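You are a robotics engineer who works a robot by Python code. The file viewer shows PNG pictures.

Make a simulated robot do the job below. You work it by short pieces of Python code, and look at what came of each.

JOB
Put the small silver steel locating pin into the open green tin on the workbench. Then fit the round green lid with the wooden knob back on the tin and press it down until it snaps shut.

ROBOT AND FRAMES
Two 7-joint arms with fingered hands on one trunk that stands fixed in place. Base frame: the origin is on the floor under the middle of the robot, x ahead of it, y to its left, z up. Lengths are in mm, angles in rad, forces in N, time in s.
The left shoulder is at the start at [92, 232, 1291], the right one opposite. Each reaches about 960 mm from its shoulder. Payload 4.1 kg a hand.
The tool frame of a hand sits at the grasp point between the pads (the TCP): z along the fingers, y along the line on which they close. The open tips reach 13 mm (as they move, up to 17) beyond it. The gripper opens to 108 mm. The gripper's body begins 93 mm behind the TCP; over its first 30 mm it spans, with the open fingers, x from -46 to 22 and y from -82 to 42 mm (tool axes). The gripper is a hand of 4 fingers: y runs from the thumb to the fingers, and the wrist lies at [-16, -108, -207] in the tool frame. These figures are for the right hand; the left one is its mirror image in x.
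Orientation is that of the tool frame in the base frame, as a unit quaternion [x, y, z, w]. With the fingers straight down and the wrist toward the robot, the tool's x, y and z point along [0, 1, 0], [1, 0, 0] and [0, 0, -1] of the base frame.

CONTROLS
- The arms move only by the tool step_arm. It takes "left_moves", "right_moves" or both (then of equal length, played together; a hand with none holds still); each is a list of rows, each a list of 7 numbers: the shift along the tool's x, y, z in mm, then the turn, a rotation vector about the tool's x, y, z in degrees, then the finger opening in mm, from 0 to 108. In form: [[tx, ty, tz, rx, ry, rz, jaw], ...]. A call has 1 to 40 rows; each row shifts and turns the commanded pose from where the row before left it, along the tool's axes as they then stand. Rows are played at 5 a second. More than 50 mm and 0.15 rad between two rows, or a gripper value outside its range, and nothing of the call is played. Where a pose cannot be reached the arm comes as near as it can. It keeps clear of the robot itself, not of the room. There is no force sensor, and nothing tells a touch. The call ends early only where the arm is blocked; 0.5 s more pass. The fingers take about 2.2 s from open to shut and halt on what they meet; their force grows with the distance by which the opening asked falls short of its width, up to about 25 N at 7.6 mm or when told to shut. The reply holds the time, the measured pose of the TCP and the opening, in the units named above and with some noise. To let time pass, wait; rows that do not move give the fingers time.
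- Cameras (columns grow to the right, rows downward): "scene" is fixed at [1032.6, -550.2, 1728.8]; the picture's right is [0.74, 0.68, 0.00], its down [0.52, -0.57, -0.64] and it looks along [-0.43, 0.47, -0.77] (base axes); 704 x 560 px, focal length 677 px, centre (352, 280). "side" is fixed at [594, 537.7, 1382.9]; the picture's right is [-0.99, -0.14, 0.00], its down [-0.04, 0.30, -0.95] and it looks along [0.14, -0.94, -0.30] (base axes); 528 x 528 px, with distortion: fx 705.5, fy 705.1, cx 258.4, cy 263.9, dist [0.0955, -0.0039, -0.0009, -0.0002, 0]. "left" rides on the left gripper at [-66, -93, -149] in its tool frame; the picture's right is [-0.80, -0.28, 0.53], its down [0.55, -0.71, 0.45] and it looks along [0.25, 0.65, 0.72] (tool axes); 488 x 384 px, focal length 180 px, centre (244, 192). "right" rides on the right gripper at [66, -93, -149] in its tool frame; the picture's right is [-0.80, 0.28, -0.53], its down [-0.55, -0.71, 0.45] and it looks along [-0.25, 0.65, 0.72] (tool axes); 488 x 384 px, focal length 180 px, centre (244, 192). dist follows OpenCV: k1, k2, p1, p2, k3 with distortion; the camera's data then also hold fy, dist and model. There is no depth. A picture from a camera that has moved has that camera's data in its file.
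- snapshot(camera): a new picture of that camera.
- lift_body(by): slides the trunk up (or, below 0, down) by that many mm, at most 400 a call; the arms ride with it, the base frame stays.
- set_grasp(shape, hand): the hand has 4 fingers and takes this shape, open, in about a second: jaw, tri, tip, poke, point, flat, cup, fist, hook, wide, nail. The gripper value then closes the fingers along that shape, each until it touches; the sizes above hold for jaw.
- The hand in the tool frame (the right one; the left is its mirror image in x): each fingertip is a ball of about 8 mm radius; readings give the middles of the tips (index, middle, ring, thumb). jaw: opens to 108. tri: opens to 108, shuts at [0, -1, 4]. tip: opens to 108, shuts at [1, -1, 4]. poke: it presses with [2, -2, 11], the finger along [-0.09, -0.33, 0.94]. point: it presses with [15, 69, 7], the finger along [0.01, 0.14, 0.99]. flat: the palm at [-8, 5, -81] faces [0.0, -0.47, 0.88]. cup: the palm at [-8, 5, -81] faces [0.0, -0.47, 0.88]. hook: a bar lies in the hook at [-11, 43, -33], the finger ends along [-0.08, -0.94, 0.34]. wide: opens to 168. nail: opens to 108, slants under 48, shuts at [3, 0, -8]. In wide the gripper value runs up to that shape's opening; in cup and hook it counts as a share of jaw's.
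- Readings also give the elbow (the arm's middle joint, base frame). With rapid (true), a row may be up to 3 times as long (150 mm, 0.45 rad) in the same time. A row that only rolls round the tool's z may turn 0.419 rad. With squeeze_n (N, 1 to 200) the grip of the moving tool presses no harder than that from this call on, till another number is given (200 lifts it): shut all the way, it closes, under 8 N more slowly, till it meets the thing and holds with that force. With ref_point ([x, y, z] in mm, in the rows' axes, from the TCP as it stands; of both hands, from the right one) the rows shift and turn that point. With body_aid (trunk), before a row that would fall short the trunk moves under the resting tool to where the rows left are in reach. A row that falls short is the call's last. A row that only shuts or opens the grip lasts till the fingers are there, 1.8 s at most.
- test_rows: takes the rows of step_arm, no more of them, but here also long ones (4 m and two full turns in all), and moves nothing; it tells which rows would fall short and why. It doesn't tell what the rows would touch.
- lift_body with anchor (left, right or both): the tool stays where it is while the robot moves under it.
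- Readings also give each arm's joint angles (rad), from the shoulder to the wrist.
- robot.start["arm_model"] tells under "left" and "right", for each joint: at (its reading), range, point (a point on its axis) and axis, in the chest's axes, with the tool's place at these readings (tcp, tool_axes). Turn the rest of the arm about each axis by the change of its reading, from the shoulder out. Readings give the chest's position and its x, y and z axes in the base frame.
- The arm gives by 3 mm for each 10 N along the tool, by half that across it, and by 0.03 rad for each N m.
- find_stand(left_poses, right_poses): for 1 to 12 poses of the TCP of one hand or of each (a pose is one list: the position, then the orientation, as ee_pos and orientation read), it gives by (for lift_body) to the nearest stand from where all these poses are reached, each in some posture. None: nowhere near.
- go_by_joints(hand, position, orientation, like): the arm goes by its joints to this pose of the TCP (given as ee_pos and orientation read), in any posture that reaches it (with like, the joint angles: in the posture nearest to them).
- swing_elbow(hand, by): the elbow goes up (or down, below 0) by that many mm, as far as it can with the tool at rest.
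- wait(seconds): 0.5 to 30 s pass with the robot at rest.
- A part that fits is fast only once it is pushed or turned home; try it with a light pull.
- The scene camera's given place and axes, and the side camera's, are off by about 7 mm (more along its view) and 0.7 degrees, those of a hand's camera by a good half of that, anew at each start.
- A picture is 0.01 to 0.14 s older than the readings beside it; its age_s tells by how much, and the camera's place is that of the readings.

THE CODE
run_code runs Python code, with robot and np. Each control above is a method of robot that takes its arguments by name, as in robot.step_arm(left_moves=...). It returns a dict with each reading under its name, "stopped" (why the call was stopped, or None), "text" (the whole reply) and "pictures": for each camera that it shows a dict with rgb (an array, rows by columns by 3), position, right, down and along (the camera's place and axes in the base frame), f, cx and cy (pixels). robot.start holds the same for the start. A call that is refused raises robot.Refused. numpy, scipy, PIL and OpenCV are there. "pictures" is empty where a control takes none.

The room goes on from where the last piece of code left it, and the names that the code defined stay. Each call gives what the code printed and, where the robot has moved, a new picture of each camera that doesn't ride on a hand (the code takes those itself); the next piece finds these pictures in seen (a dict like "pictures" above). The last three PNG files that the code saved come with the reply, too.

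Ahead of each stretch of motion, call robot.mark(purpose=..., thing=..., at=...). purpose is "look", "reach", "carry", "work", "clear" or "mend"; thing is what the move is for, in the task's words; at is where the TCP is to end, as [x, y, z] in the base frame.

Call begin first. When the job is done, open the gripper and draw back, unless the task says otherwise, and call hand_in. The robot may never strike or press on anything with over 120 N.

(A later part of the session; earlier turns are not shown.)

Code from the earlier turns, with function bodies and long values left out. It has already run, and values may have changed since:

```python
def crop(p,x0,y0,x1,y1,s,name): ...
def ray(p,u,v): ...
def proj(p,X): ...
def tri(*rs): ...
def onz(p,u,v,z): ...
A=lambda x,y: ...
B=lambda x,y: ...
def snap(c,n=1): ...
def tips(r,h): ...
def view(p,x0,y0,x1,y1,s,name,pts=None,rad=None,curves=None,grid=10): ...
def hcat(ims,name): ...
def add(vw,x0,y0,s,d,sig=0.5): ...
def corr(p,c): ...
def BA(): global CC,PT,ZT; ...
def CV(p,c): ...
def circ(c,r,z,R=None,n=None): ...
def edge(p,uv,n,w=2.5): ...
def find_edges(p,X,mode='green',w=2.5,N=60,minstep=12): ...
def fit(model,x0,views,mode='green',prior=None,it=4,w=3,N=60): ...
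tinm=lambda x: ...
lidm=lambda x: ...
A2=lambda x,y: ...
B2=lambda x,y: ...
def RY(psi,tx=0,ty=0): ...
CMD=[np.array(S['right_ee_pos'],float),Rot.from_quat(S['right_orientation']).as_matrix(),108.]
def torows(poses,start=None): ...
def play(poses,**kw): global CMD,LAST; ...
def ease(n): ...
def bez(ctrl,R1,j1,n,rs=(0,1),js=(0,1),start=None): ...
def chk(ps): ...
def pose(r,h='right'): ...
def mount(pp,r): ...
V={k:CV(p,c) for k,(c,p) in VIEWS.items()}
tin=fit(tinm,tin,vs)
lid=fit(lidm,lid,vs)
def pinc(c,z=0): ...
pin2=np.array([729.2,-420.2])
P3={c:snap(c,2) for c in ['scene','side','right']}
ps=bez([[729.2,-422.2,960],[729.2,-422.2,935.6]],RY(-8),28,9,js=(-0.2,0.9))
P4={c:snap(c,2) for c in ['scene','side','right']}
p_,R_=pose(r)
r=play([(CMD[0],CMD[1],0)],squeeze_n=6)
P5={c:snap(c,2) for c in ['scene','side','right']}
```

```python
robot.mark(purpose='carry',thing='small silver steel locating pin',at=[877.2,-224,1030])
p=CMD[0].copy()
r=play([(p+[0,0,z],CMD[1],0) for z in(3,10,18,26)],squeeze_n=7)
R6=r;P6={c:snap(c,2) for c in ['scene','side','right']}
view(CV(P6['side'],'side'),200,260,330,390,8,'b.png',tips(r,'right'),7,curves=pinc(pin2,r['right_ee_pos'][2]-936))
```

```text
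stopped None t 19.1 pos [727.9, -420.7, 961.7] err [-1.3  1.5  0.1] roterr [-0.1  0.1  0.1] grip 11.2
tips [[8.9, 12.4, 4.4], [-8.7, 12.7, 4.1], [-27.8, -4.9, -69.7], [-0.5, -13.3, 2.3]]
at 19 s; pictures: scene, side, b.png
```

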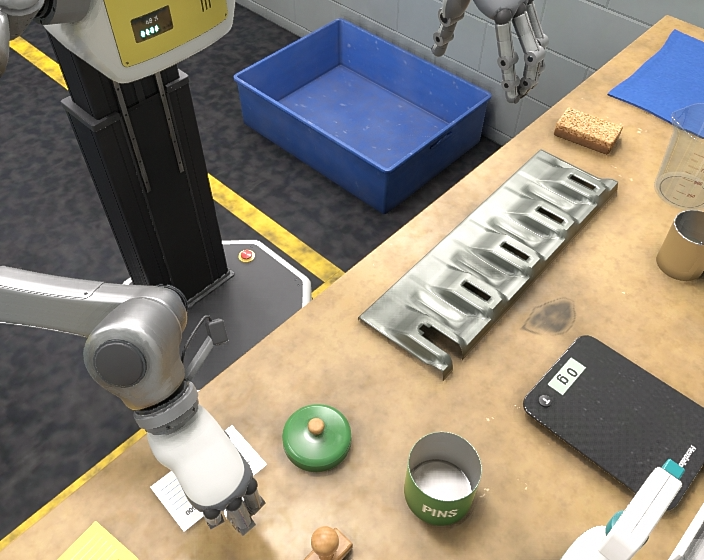

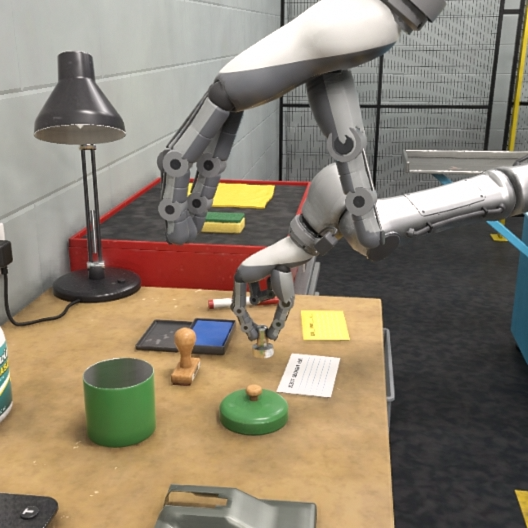

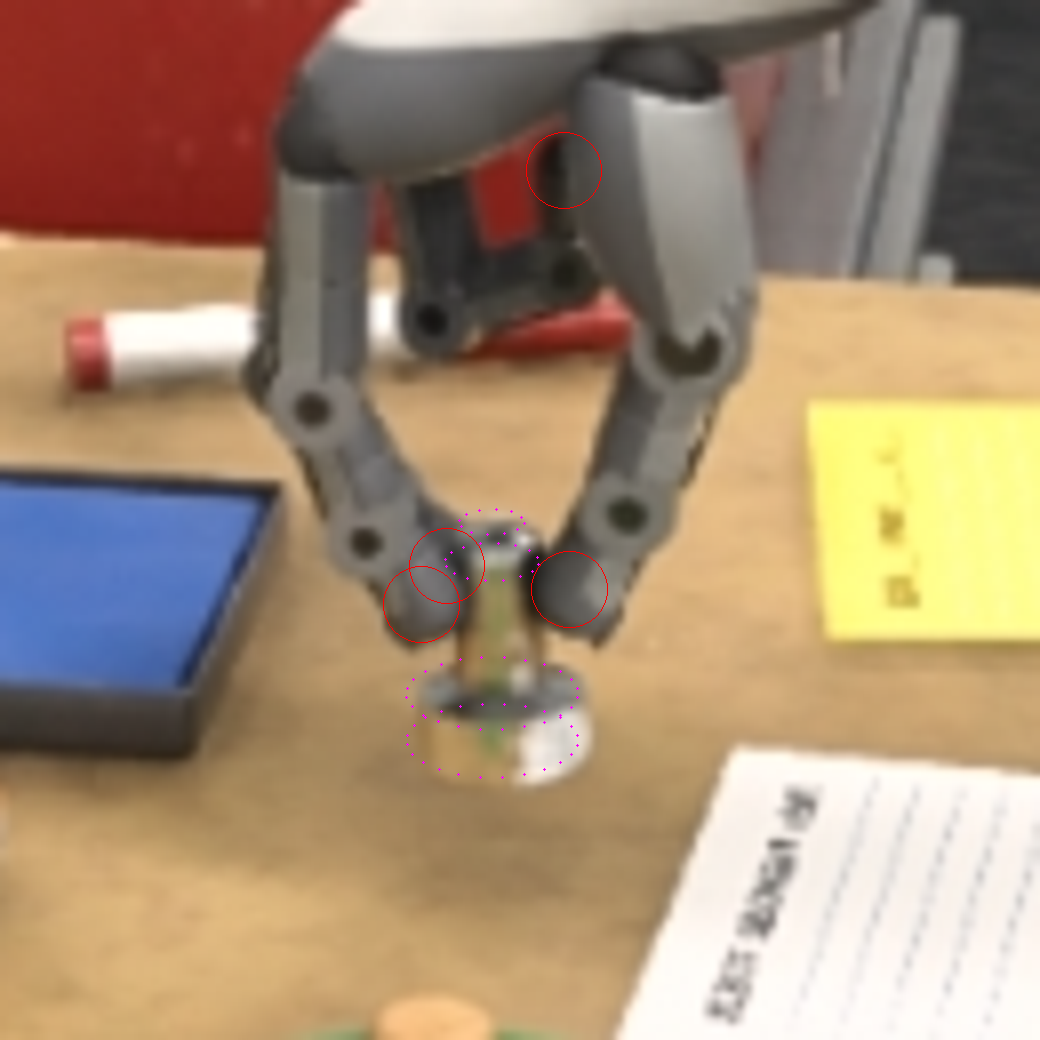

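```python
robot.mark(purpose='carry',thing='small silver steel locating pin',at=[877.2,-224,992])
tgt=np.array([878.6,-225.8])
a=bez([[731,-420,1050],[800,-320,1075],[*tgt,1090],[*tgt,1040],[*tgt,992]],RY(-8),0,20);chk(a)
for q,_,_ in a: print(q,'rimdist',round(np.linalg.norm(q[:2]-tin[:2]),1),'pin bottom',round(q[2]-35))
print(robot.test_rows(right_moves=torows(a))['text'])
```

```text
20 max step 33.1647867476397 max turn 1.8584935400804577e-67
[ 729.3 -422.1  964.3] rimdist 247.5 pin bottom 929
[ 729.8 -421.4  972. ] rimdist 246.6 pin bottom 937
[ 731.6 -418.9  983.9] rimdist 243.5 pin bottom 949
[ 735.7 -413.1  998.4] rimdist 236.5 pin bottom 963
[ 743.1 -402.8 1014.2] rimdist 223.8 pin bottom 979
[ 754.4 -387.3 1029.6] rimdist 204.6 pin bottom 995
[ 769.5 -366.7 1043.2] rimdist 179.1 pin bottom 1008
[ 787.6 -342.5 1054.1] rimdist 148.9 pin bottom 1019
[ 807.1 -316.7 1061.2] rimdist 116.5 pin bottom 1026
[ 826.3 -291.7 1064.2] rimdist 85.1 pin bottom 1029
[ 843.4 -269.8 1062.7] rimdist 57.3 pin bottom 1028
[ 857.1 -252.5 1057.2] rimdist 35.3 pin bottom 1022
[ 866.9 -240.1 1048.4] rimdist 19.6 pin bottom 1013
[ 873.1 -232.5 1037.5] rimdist 9.8 pin bottom 1002
[ 876.5 -228.3 1025.7] rimdist 4.8 pin bottom 991
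[ 878.  -226.5 1014.6] rimdist 3.0 pin bottom 980
[ 878.5 -225.9 1005. ] rimdist 2.5 pin bottom 970
[ 878.6 -225.8  997.9] rimdist 2.4 pin bottom 963
[ 878.6 -225.8  993.5] rimdist 2.4 pin bottom 958
[ 878.6 -225.8  992. ] rimdist 2.4 pin bottom 957
every row is in reach
right fingertips at the last pose, as now bent (base frame): [[890.0, -217.0, 989.0], [888.0, -235.0, 989.0], [868.0, -251.0, 1063.0], [863.0, -222.0, 990.0]]
at 19 s; pictures: scene, side
```

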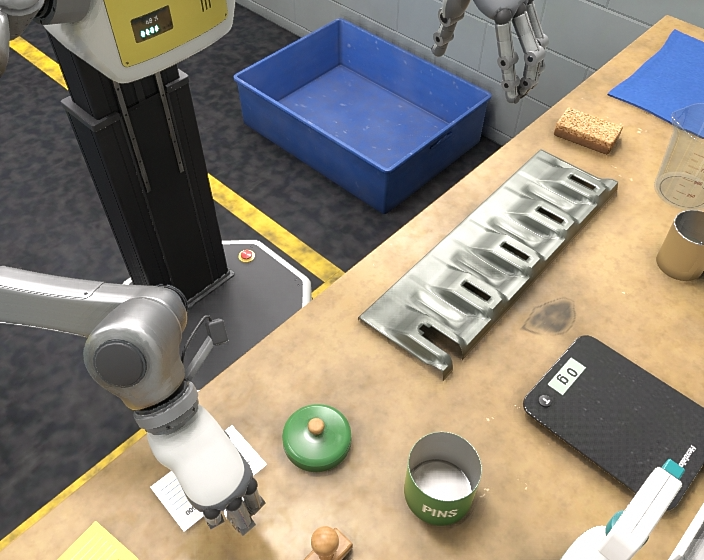

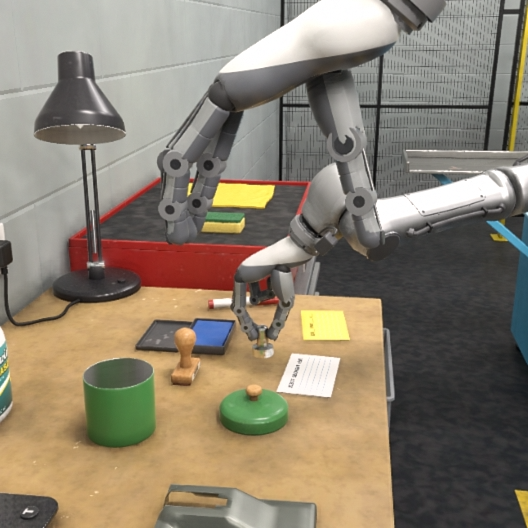

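```python
r=play(a);print(r['right_joint angles'],r['chest position'])
R7=r;P7={c:snap(c,3) for c in ['scene','side','right']}
rim=[circ(tin[:2],tin[2],tin[3],n=60)]
view(CV(P7['side'],'side'),55,265,195,405,8,'a.png',tips(r,'right'),7,curves=rim)
view(CV(P7['scene'],'scene'),380,400,500,530,8,'b.png',tips(r,'right'),7,curves=rim)
view(CV(mount(P7['right'],r),'right'),160,160,330,330,6,'c.png',tips(r,'right'),7,curves=rim)
```

```text
stopped None t 23.6 pos [877.3, -223.9, 993.9] err [-1.3  1.9  1.9] roterr [-0.2 -0.1  0.1] grip 10.0
tips [[8.2, 13.4, 4.1], [-9.8, 11.0, 4.8], [-28.6, -5.0, -70.7], [-0.5, -13.3, 2.3]]
[1.201, 0.593, -1.047, 1.056, 0.799, -1.108, 0.904] [6.3, -1.2, 1267.2]
at 24 s; pictures: scene, side, a.png, b.png, c.png
```

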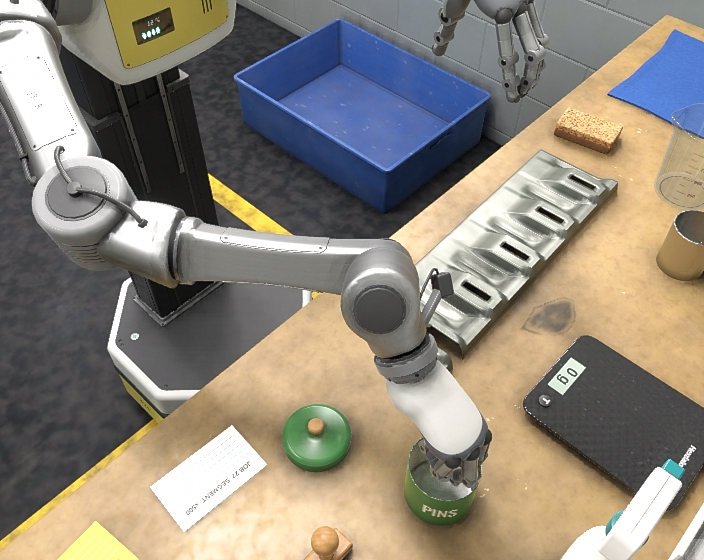

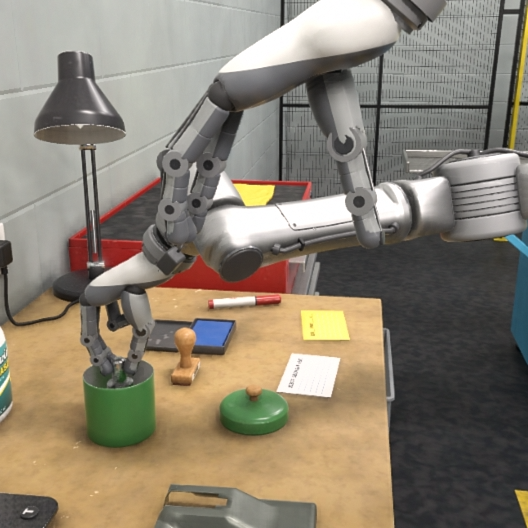

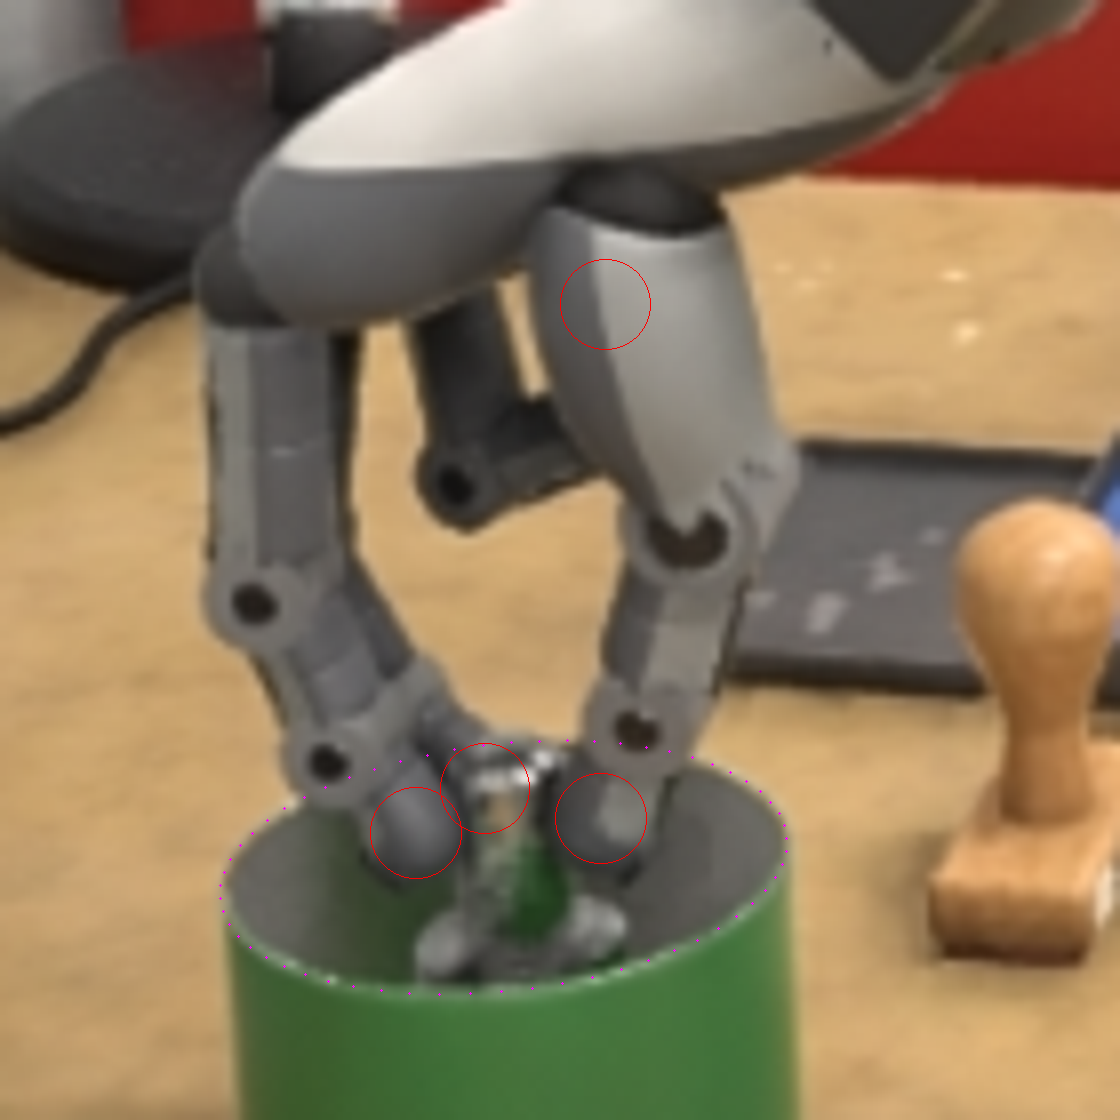

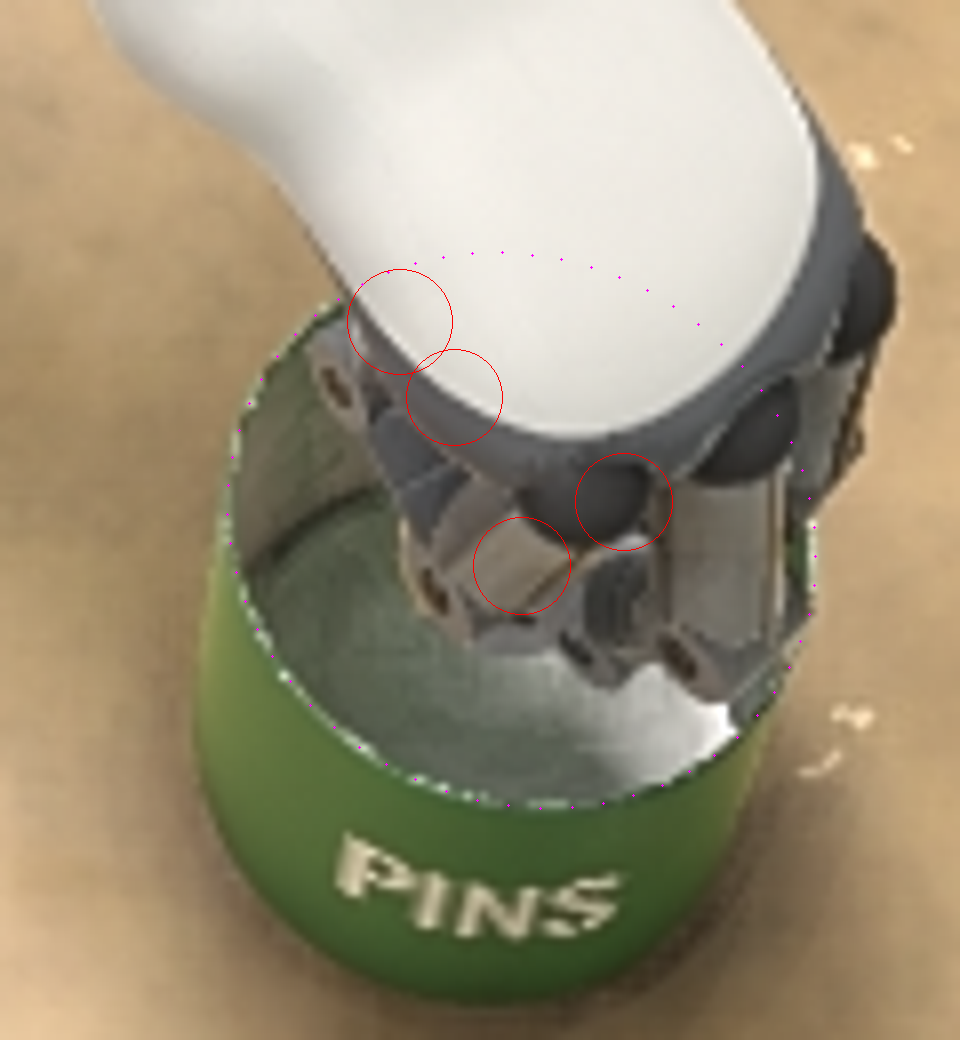

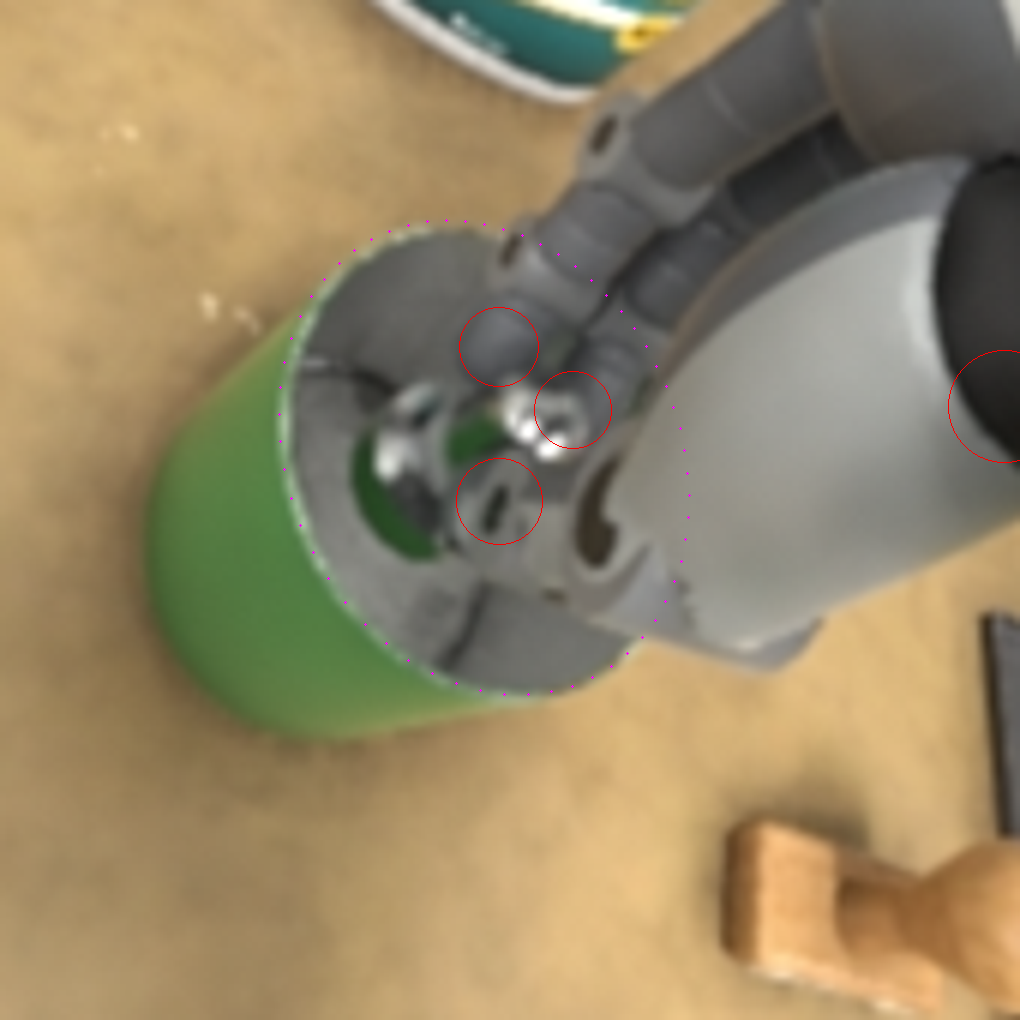

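```python
p_,R_=pose(R7);s7=CV(P7['side'],'side');h7=CV(mount(P7['right'],R7),'right');c7=CV(P7['scene'],'scene')
for n,a_,b_ in[('iPIP',(254,604),(603,133)),('iDIP',(327,763),(511,251)),('tIP',(637,731),(496,508)),('tMCP',(688,535),(596,520))]:
    X,e=tri(ray(s7,55+a_[0]/8,265+a_[1]/8),ray(h7,160+b_[0]/6,160+b_[1]/6));print(n,R_.T@(X-p_),np.round(e,1))
def onx(p,u,v,x):
    o,d=ray(p,u,v);o=R_.T@(o-p_);d=R_.T@d;return o+d*(x-o[0])/d[0]
for x in(-19,-21,-23):
    print('mPIP',onx(c7,380+679/8,400+658/8,x),'mDIP',onx(c7,380+578/8,400+650/8,x+2))
for x in(-41,-44,-47): print('rPIP',onx(c7,380+433/8,400+591/8,x),onx(s7,55+455/8,265+486/8,x+17))
print('tin in tool',R_.T@(np.r_[tin[:2],tin[3]]-p_))
```

```text
iPIP [ 20.3  30.2 -37.2] [0.4 0.4]
iDIP [ 18.1  21.4 -11.1] [0.5 0.5]
tIP [  9.3 -25.3 -18.5] [0. 0.]
tMCP [ 14.  -38.3 -53.9] [0.5 0.5]
mPIP [-19.   44.  -37.1] mDIP [-17.   27.8  -7.1]
mPIP [-21.   45.1 -42. ] mDIP [-19.   29.  -12.2]
mPIP [-23.   46.1 -47. ] mDIP [-21.   30.2 -17.3]
rPIP [-41.   18.4 -44.4] [-24.   20.4 -39.3]
rPIP [-44.   20.4 -52.3] [-27.   22.  -37.9]
rPIP [-47.   22.5 -60.2] [-30.   23.7 -36.5]
tin in tool [-2.   3.9 12.6]
at 24 s; pictures: none, as the robot has not moved
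```

```python
robot.mark(purpose='carry',thing='small silver steel locating pin',at=[877.5,-224,962.5])
a=bez([CMD[0]+[0.3,-0.3,-31.3]],RY(-8),0,6);chk(a)
r=play(a)
robot.mark(purpose='clear',thing='small silver steel locating pin',at=[877.5,-224,962.5])
r=play([(CMD[0],CMD[1],18)])
R8=r;P8={c:snap(c,2) for c in ['scene','side','right']}
view(CV(P8['side'],'side'),55,305,195,450,7,'a.png',tips(r,'right'),7,curves=rim)
view(CV(P8['scene'],'scene'),380,400,500,530,8,'b.png',tips(r,'right'),7,curves=rim)
view(CV(mount(P8['right'],r),'right'),160,160,330,330,6,'c.png',tips(r,'right'),7,curves=rim)
```

```text
6 max step 7.8257188168244785 max turn 5.8986664935410736e-83
stopped None t 25.3 pos [878.0, -224.1, 962.5] err [-0.9  2.   1.8] roterr [-0.2 -0.1  0.1] grip 11.7
tips [[8.2, 13.4, 4.1], [-8.7, 10.5, 4.3], [-28.6, -5.0, -70.7], [-0.5, -13.3, 2.3]]
stopped None t 26.8 pos [878.1, -222.4, 963.1] err [-0.8  3.7  2.4] roterr [-0.2 -0.1  0.1] grip 17.2
tips [[11.1, 16.3, 4.6], [-10.3, 11.7, 3.2], [-28.6, -5.0, -70.7], [-0.1, -13.9, 1.9]]
at 27 s; pictures: scene, side, a.png, b.png, c.png
```

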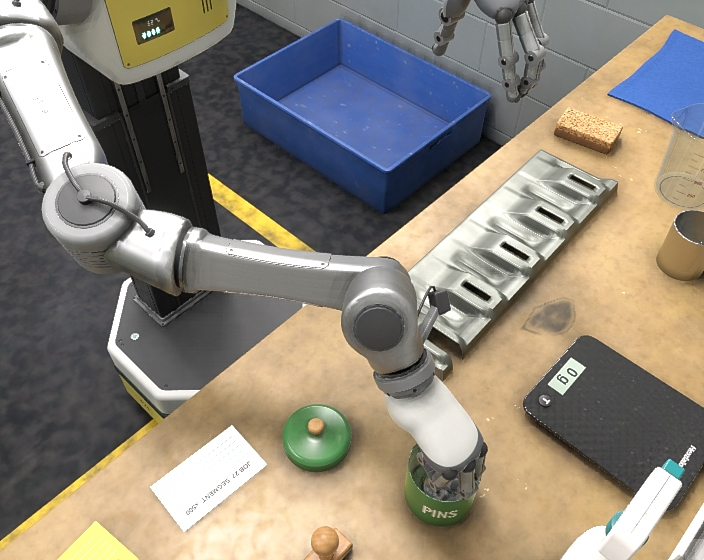

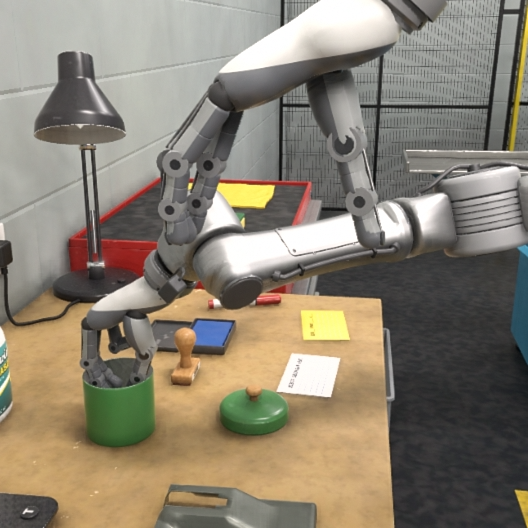

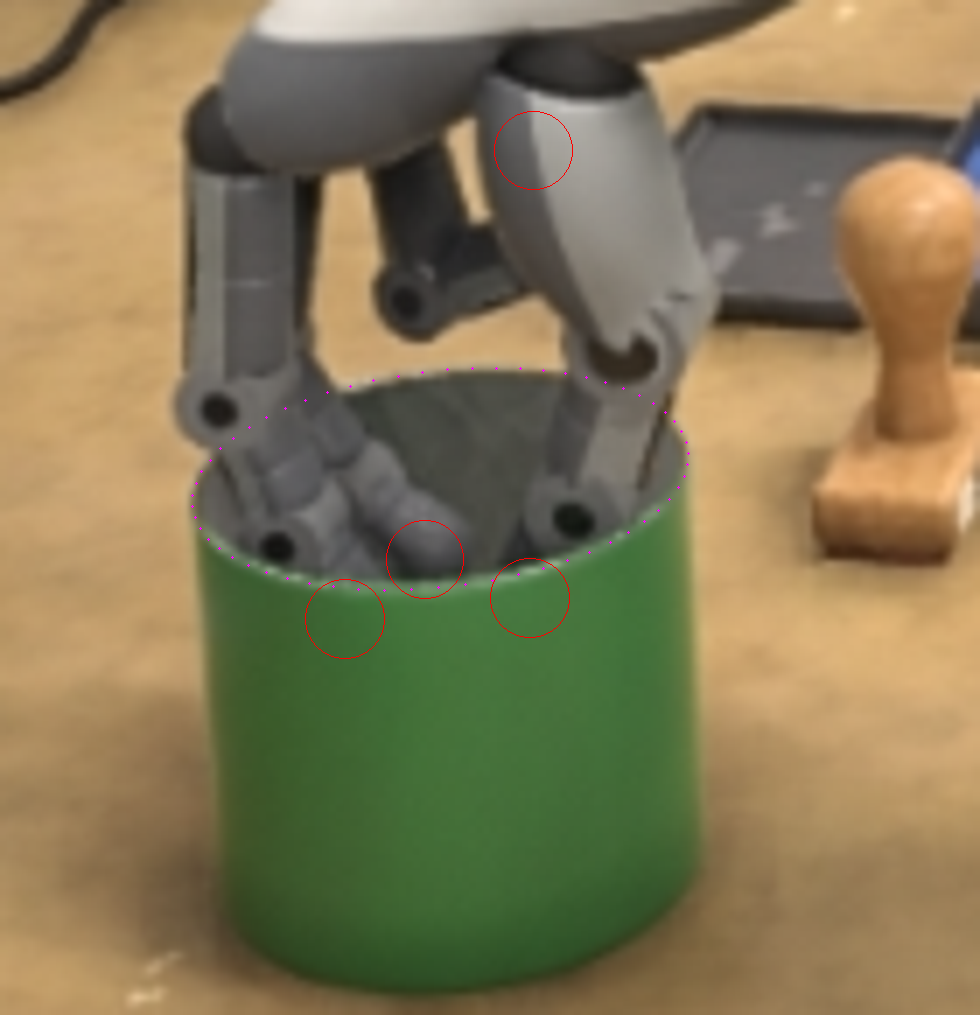

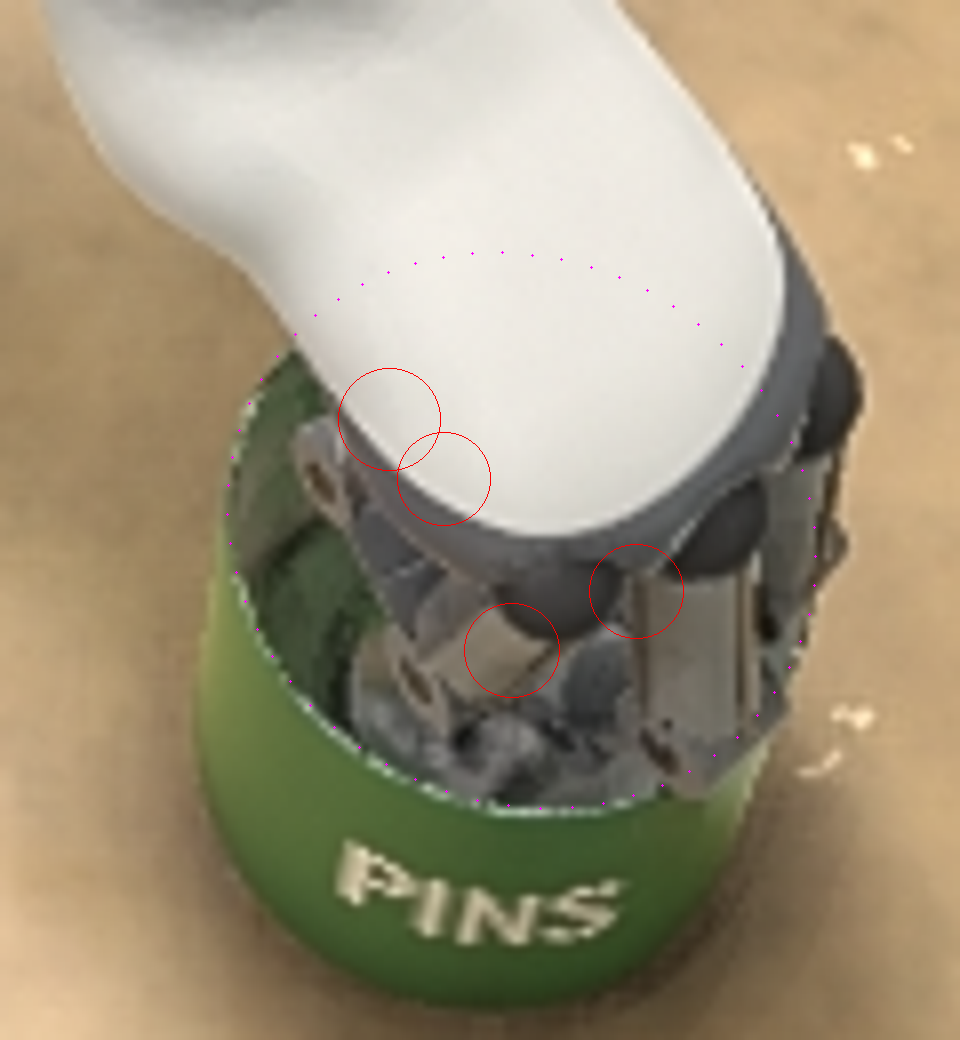

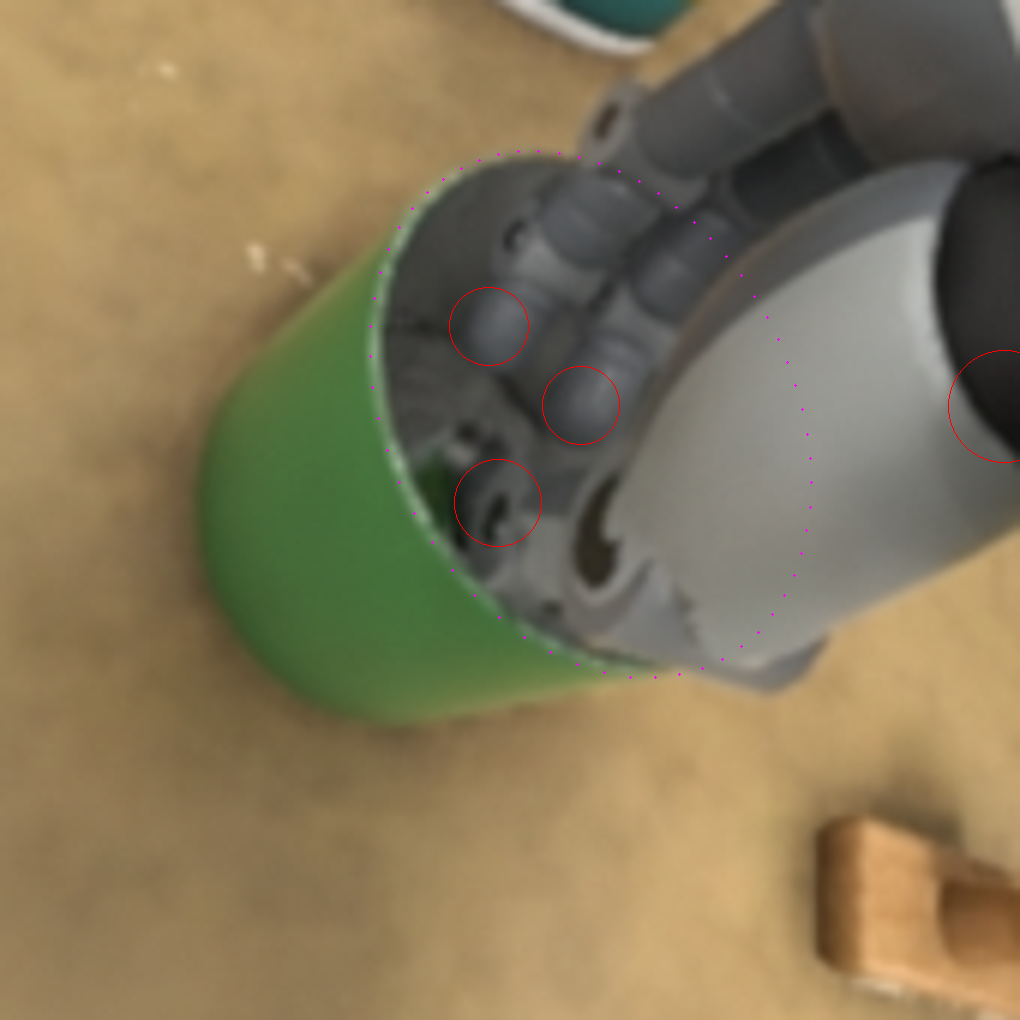

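```python
g=np.array([720.7,-282.4])
a=bez([CMD[0]+[0,0,60],CMD[0]+[0,0,110],[*g,1070],[*g,1000],[*g,937.0]],RY(-8),34,20,js=(0.35,0.8));chk(a)
for q,_,j in a[:13]: print(q,'off',round(np.linalg.norm(q[:2]-CMD[0][:2]),1),'tips over rim',round(q[2]-12-981),round(j))
robot.mark(purpose='reach',thing='round green lid with the wooden knob',at=[719.3,-280.2,938])
r=play(a)
R9=r;P9={c:snap(c,3) for c in ['scene','side','right']}
p_,R_=pose(r);print('knob in tool',R_.T@(PT['knob']-p_))
kc=[circ(lid[:2],10.7,939.5,n=24),circ(lid[:2],lid[2],lid[4],n=60)]
view(CV(P9['side'],'side'),200,330,310,440,9,'a.png',tips(r,'right'),7,curves=kc)
view(CV(P9['scene'],'scene'),390,420,500,530,8,'b.png',curves=rim)
view(CV(mount(P9['right'],r),'right'),170,180,310,320,7,'c.png',tips(r,'right'),7,curves=kc)
```

```text
20 max step 24.71796865282454 max turn 0.0
[ 878.9 -226.1  962.5] off 0.0 tips over rim -30 18
[ 878.9 -226.1  968. ] off 0.0 tips over rim -25 18
[ 878.7 -226.2  976.7] off 0.3 tips over rim -16 18
[ 877.7 -226.5  988.1] off 1.3 tips over rim -5 18
[ 875.  -227.5 1001.3] off 4.2 tips over rim 8 18
[ 869.  -229.6 1014.9] off 10.5 tips over rim 22 18
[ 858.5 -233.4 1027.6] off 21.7 tips over rim 35 18
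[ 842.8 -238.9 1037.6] off 38.3 tips over rim 45 18
[ 822.6 -246.1 1043.4] off 59.7 tips over rim 50 20
[ 799.8 -254.2 1044. ] off 84.0 tips over rim 51 22
[ 777.  -262.4 1039.1] off 108.2 tips over rim 46 25
[ 756.8 -269.6 1029.1] off 129.6 tips over rim 36 27
[ 741.1 -275.1 1015.2] off 146.2 tips over rim 22 30
stopped None t 31.6 pos [718.3, -279.6, 939.4] err [-2.4  2.8  2.4] roterr [-0.1 -0.1  0.1] grip 34.4
tips [[9.4, 24.0, 4.0], [-9.8, 23.7, 3.7], [-27.6, -7.8, -59.3], [-2.2, -24.9, 2.7]]
knob in tool [-0.6  1.6 -0.1]
at 32 s; pictures: scene, side, a.png, b.png, c.png
```

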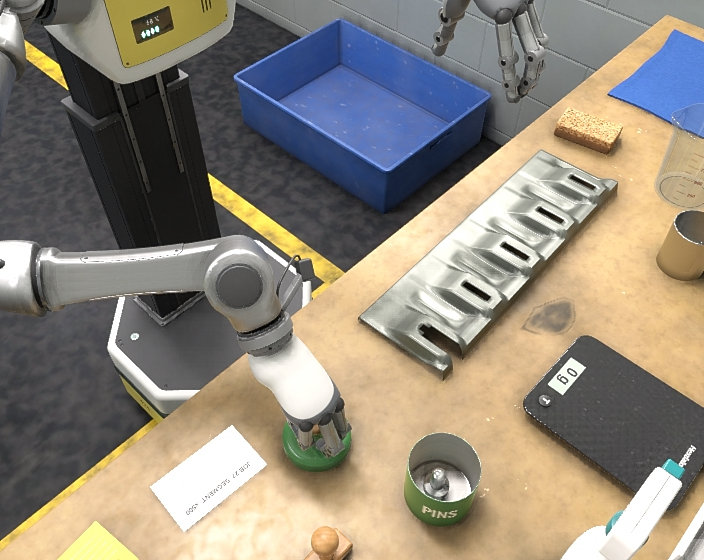

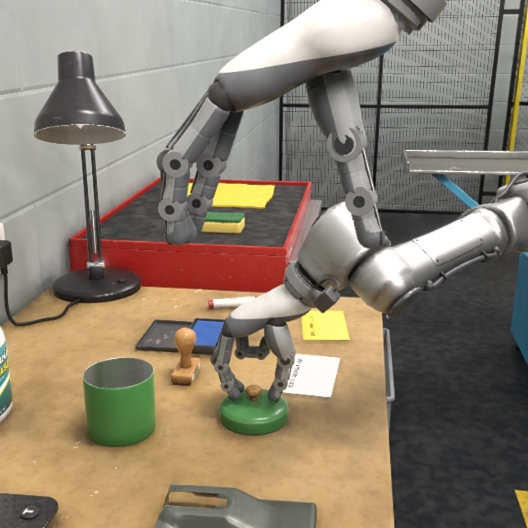

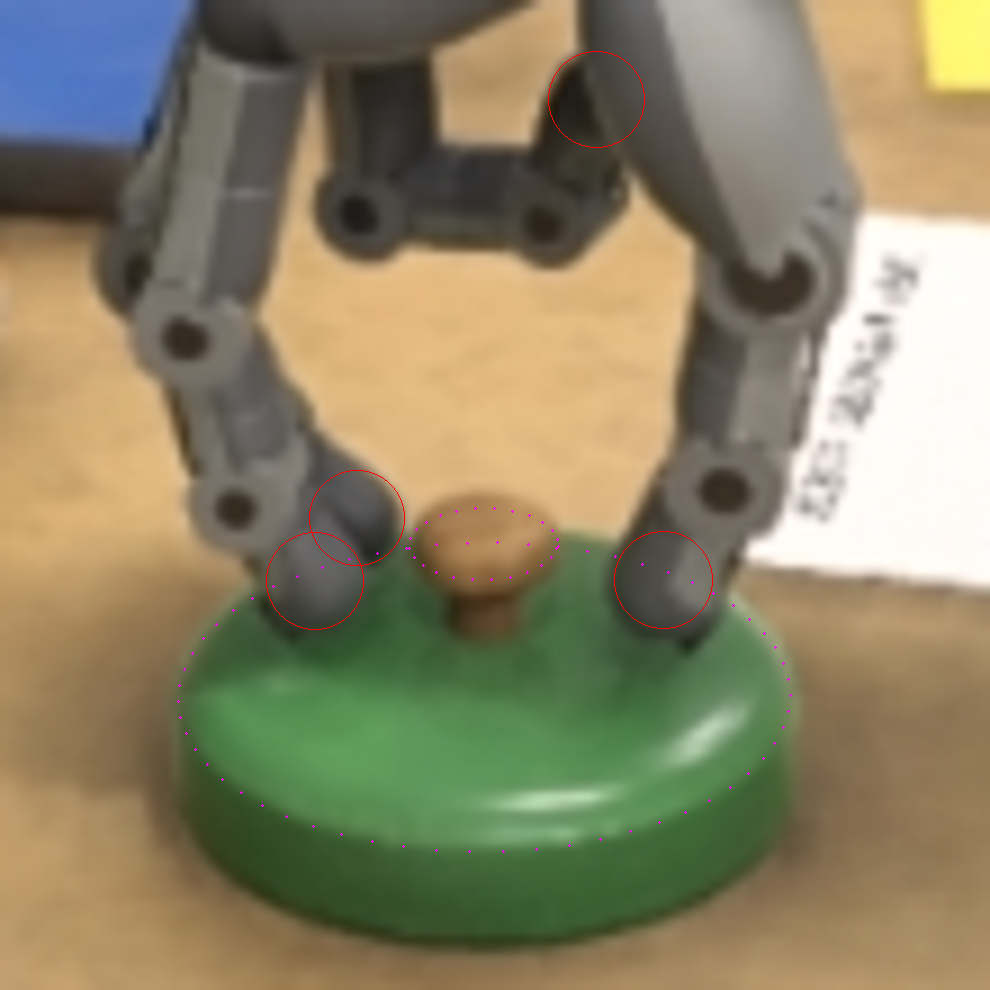

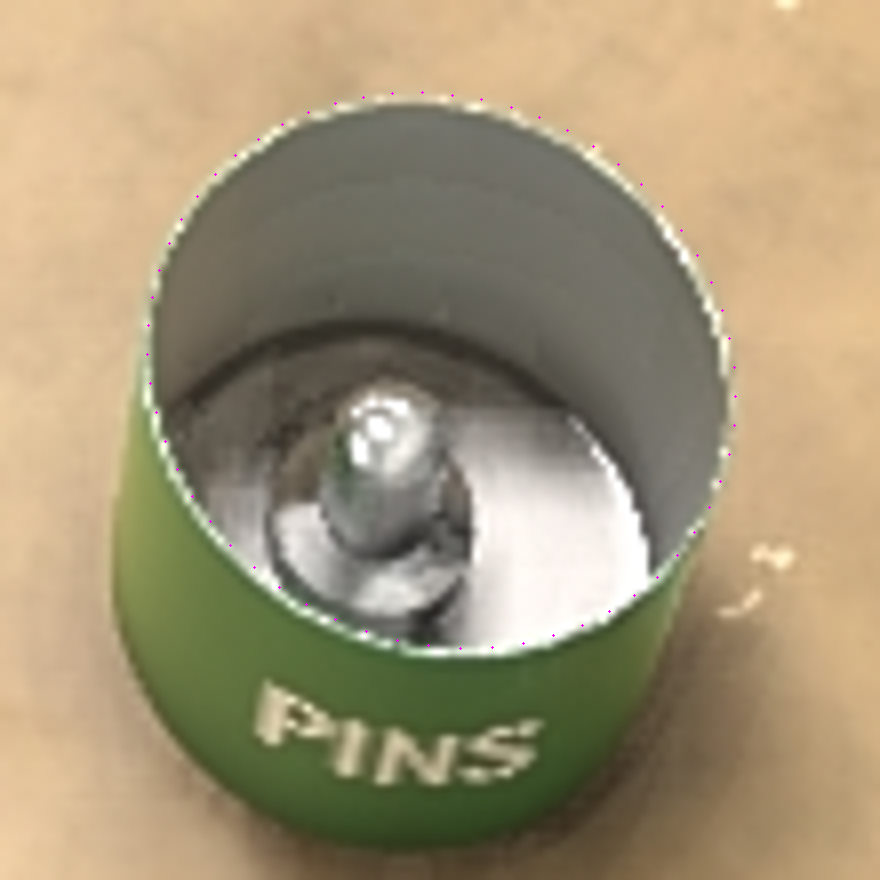

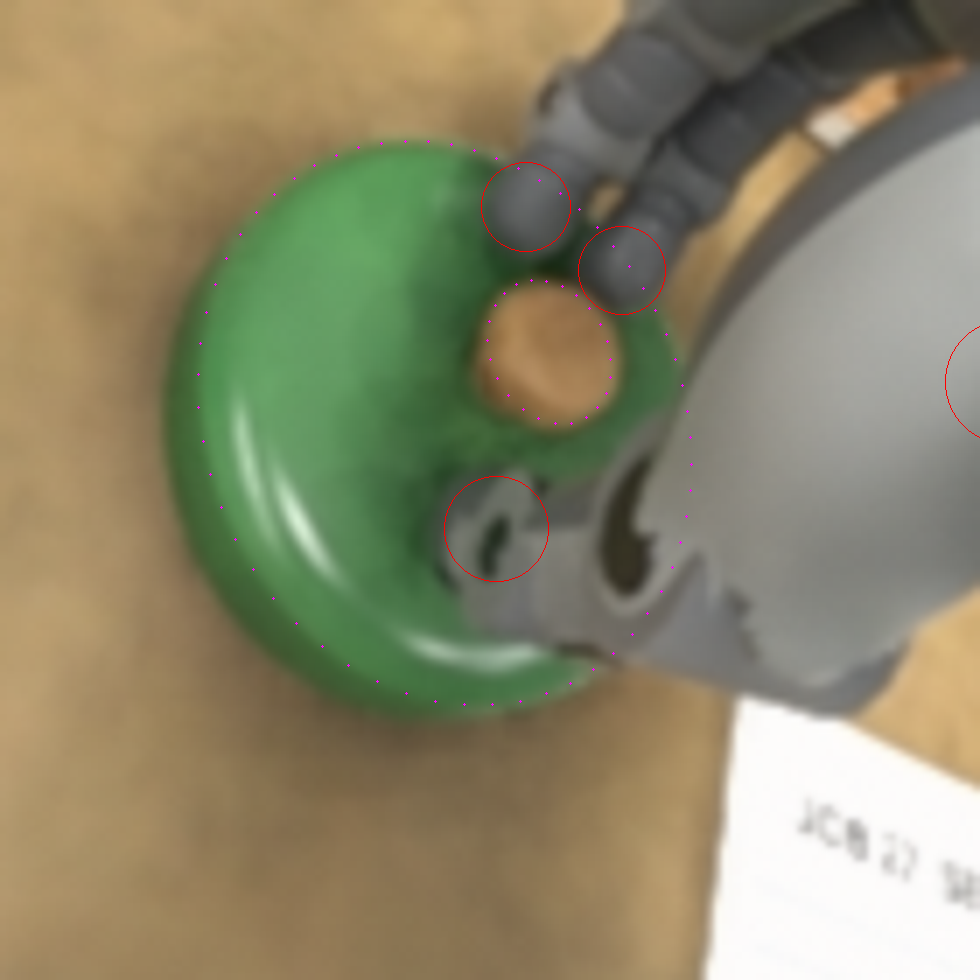

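```python
robot.mark(purpose='reach',thing='round green lid with the wooden knob',at=[718.8,-280,937.8])
q=CMD[0]+[0.5,-0.4,-1.6]
r=play([(q,CMD[1],28),(q,CMD[1],0)],squeeze_n=7)
R10=r;P10={c:snap(c,3) for c in ['scene','side','right']}
kc=[circ(lid[:2],10.7,939.5,n=24),circ(lid[:2],lid[2],lid[4],n=60),circ(lid[:2],lid[2],lid[3],n=60)]
view(CV(P10['side'],'side'),200,330,310,440,9,'a.png',tips(r,'right'),7,curves=kc)
view(CV(mount(P10['right'],r),'right'),170,180,310,320,7,'c.png',tips(r,'right'),7,curves=kc)
# the tin's new place
tin0=tin.copy()
t0=fit(tinm,tin0,[V['scene'],V['side']],prior=lambda x:(x[2:]-tin0[2:])/0.02)
t1=fit(tinm,tin0,[CV(P10['scene'],'scene'),CV(P10['side'],'side')],prior=lambda x:(x[2:]-tin0[2:])/0.02)
print(t0,t1,t1-t0)
```

```text
stopped None t 32.9 pos [718.5, -280.5, 938.5] err [-2.7  2.3  3.1] roterr [0.  0.  0.1] grip 25.9
tips [[10.5, 20.8, 4.2], [-9.7, 16.7, 3.5], [-27.2, -7.0, -67.7], [-0.9, -19.1, 2.4]]
n [60, 60] med res px 0.18257656510650125
n [60, 60] med res px 0.1934895828156158
[ 880.7 -226.5   42.9  981.3  903. ] [ 881.1 -227.5   42.9  981.3  903. ] [ 0.4 -1.  -0.   0.  -0. ]
at 33 s; pictures: scene, side, a.png, c.png
```

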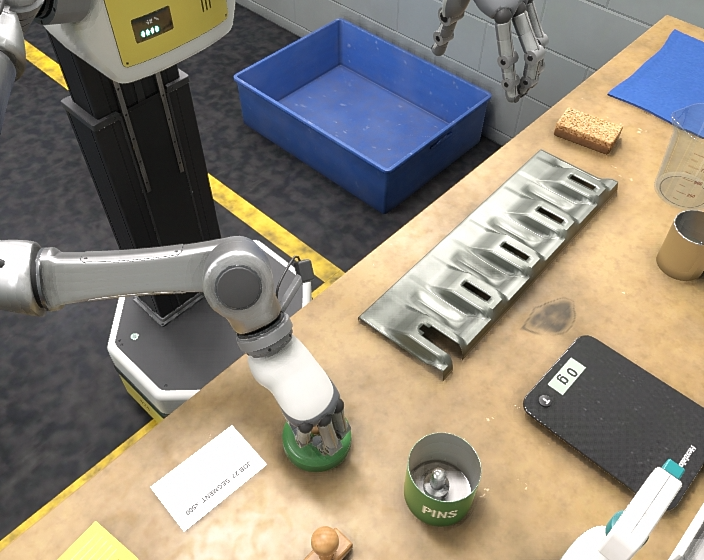

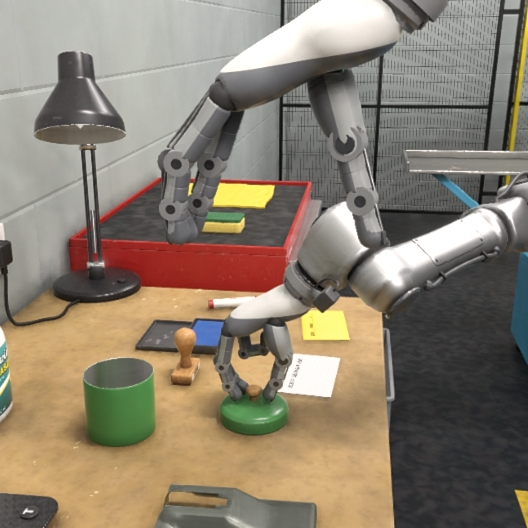

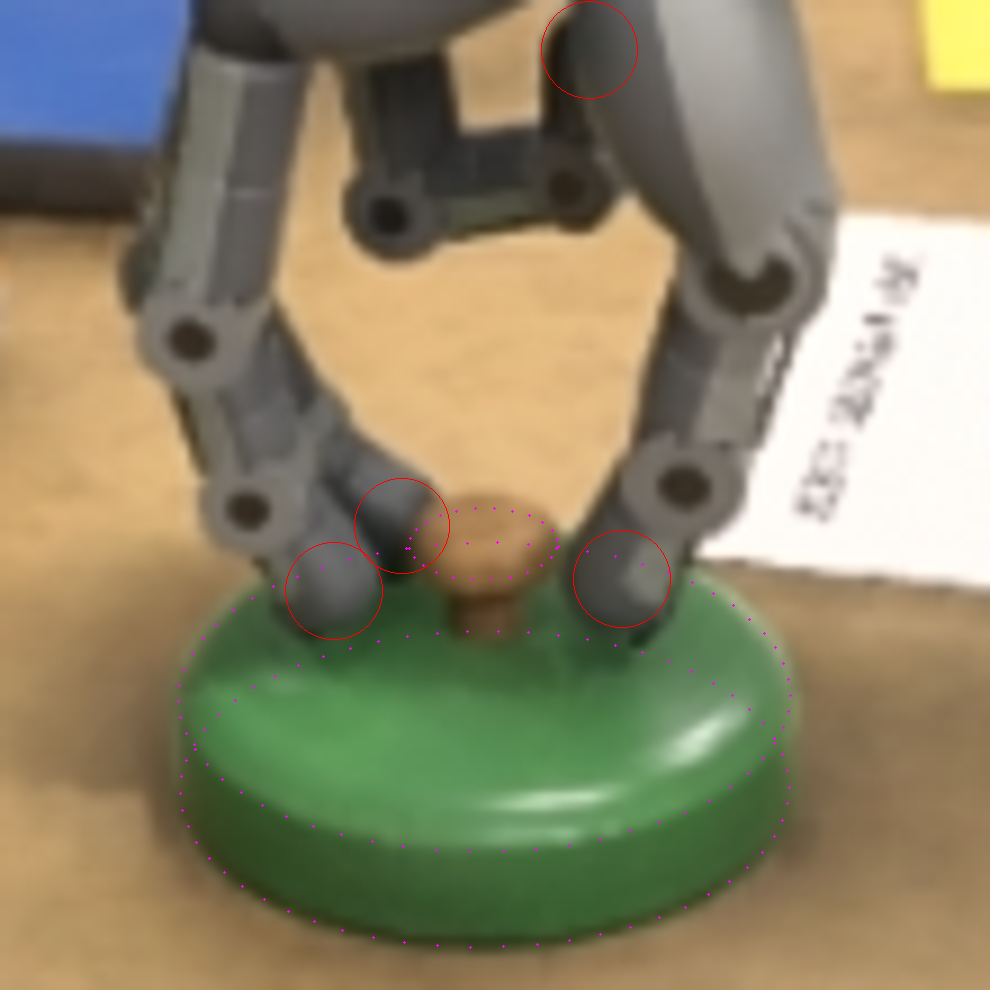

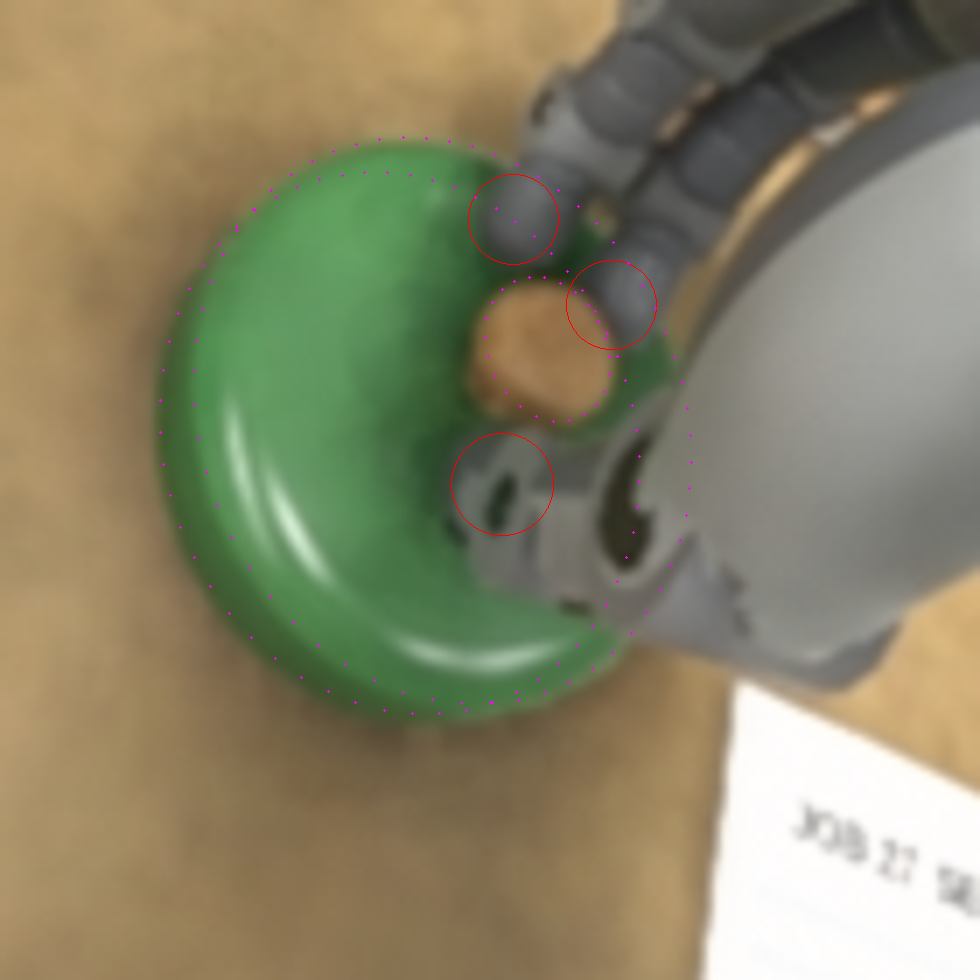

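```python
P11={c:snap(c,4) for c in ['scene','side','right']}
hcat([view(CV(P9['side'],'side'),225,370,285,412,12,None),view(CV(P11['side'],'side'),225,370,285,412,12,None)],'a.png')
hcat([view(CV(P9['right'],'right'),220,195,280,270,10,None),view(CV(P11['right'],'right'),220,195,280,270,10,None)],'b.png')
hcat([view(CV(P9['scene'],'scene'),280,400,355,475,10,None),view(CV(P11['scene'],'scene'),280,400,355,475,10,None)],'c.png')
```

```text
at 33 s; pictures: a.png, b.png, c.png
```

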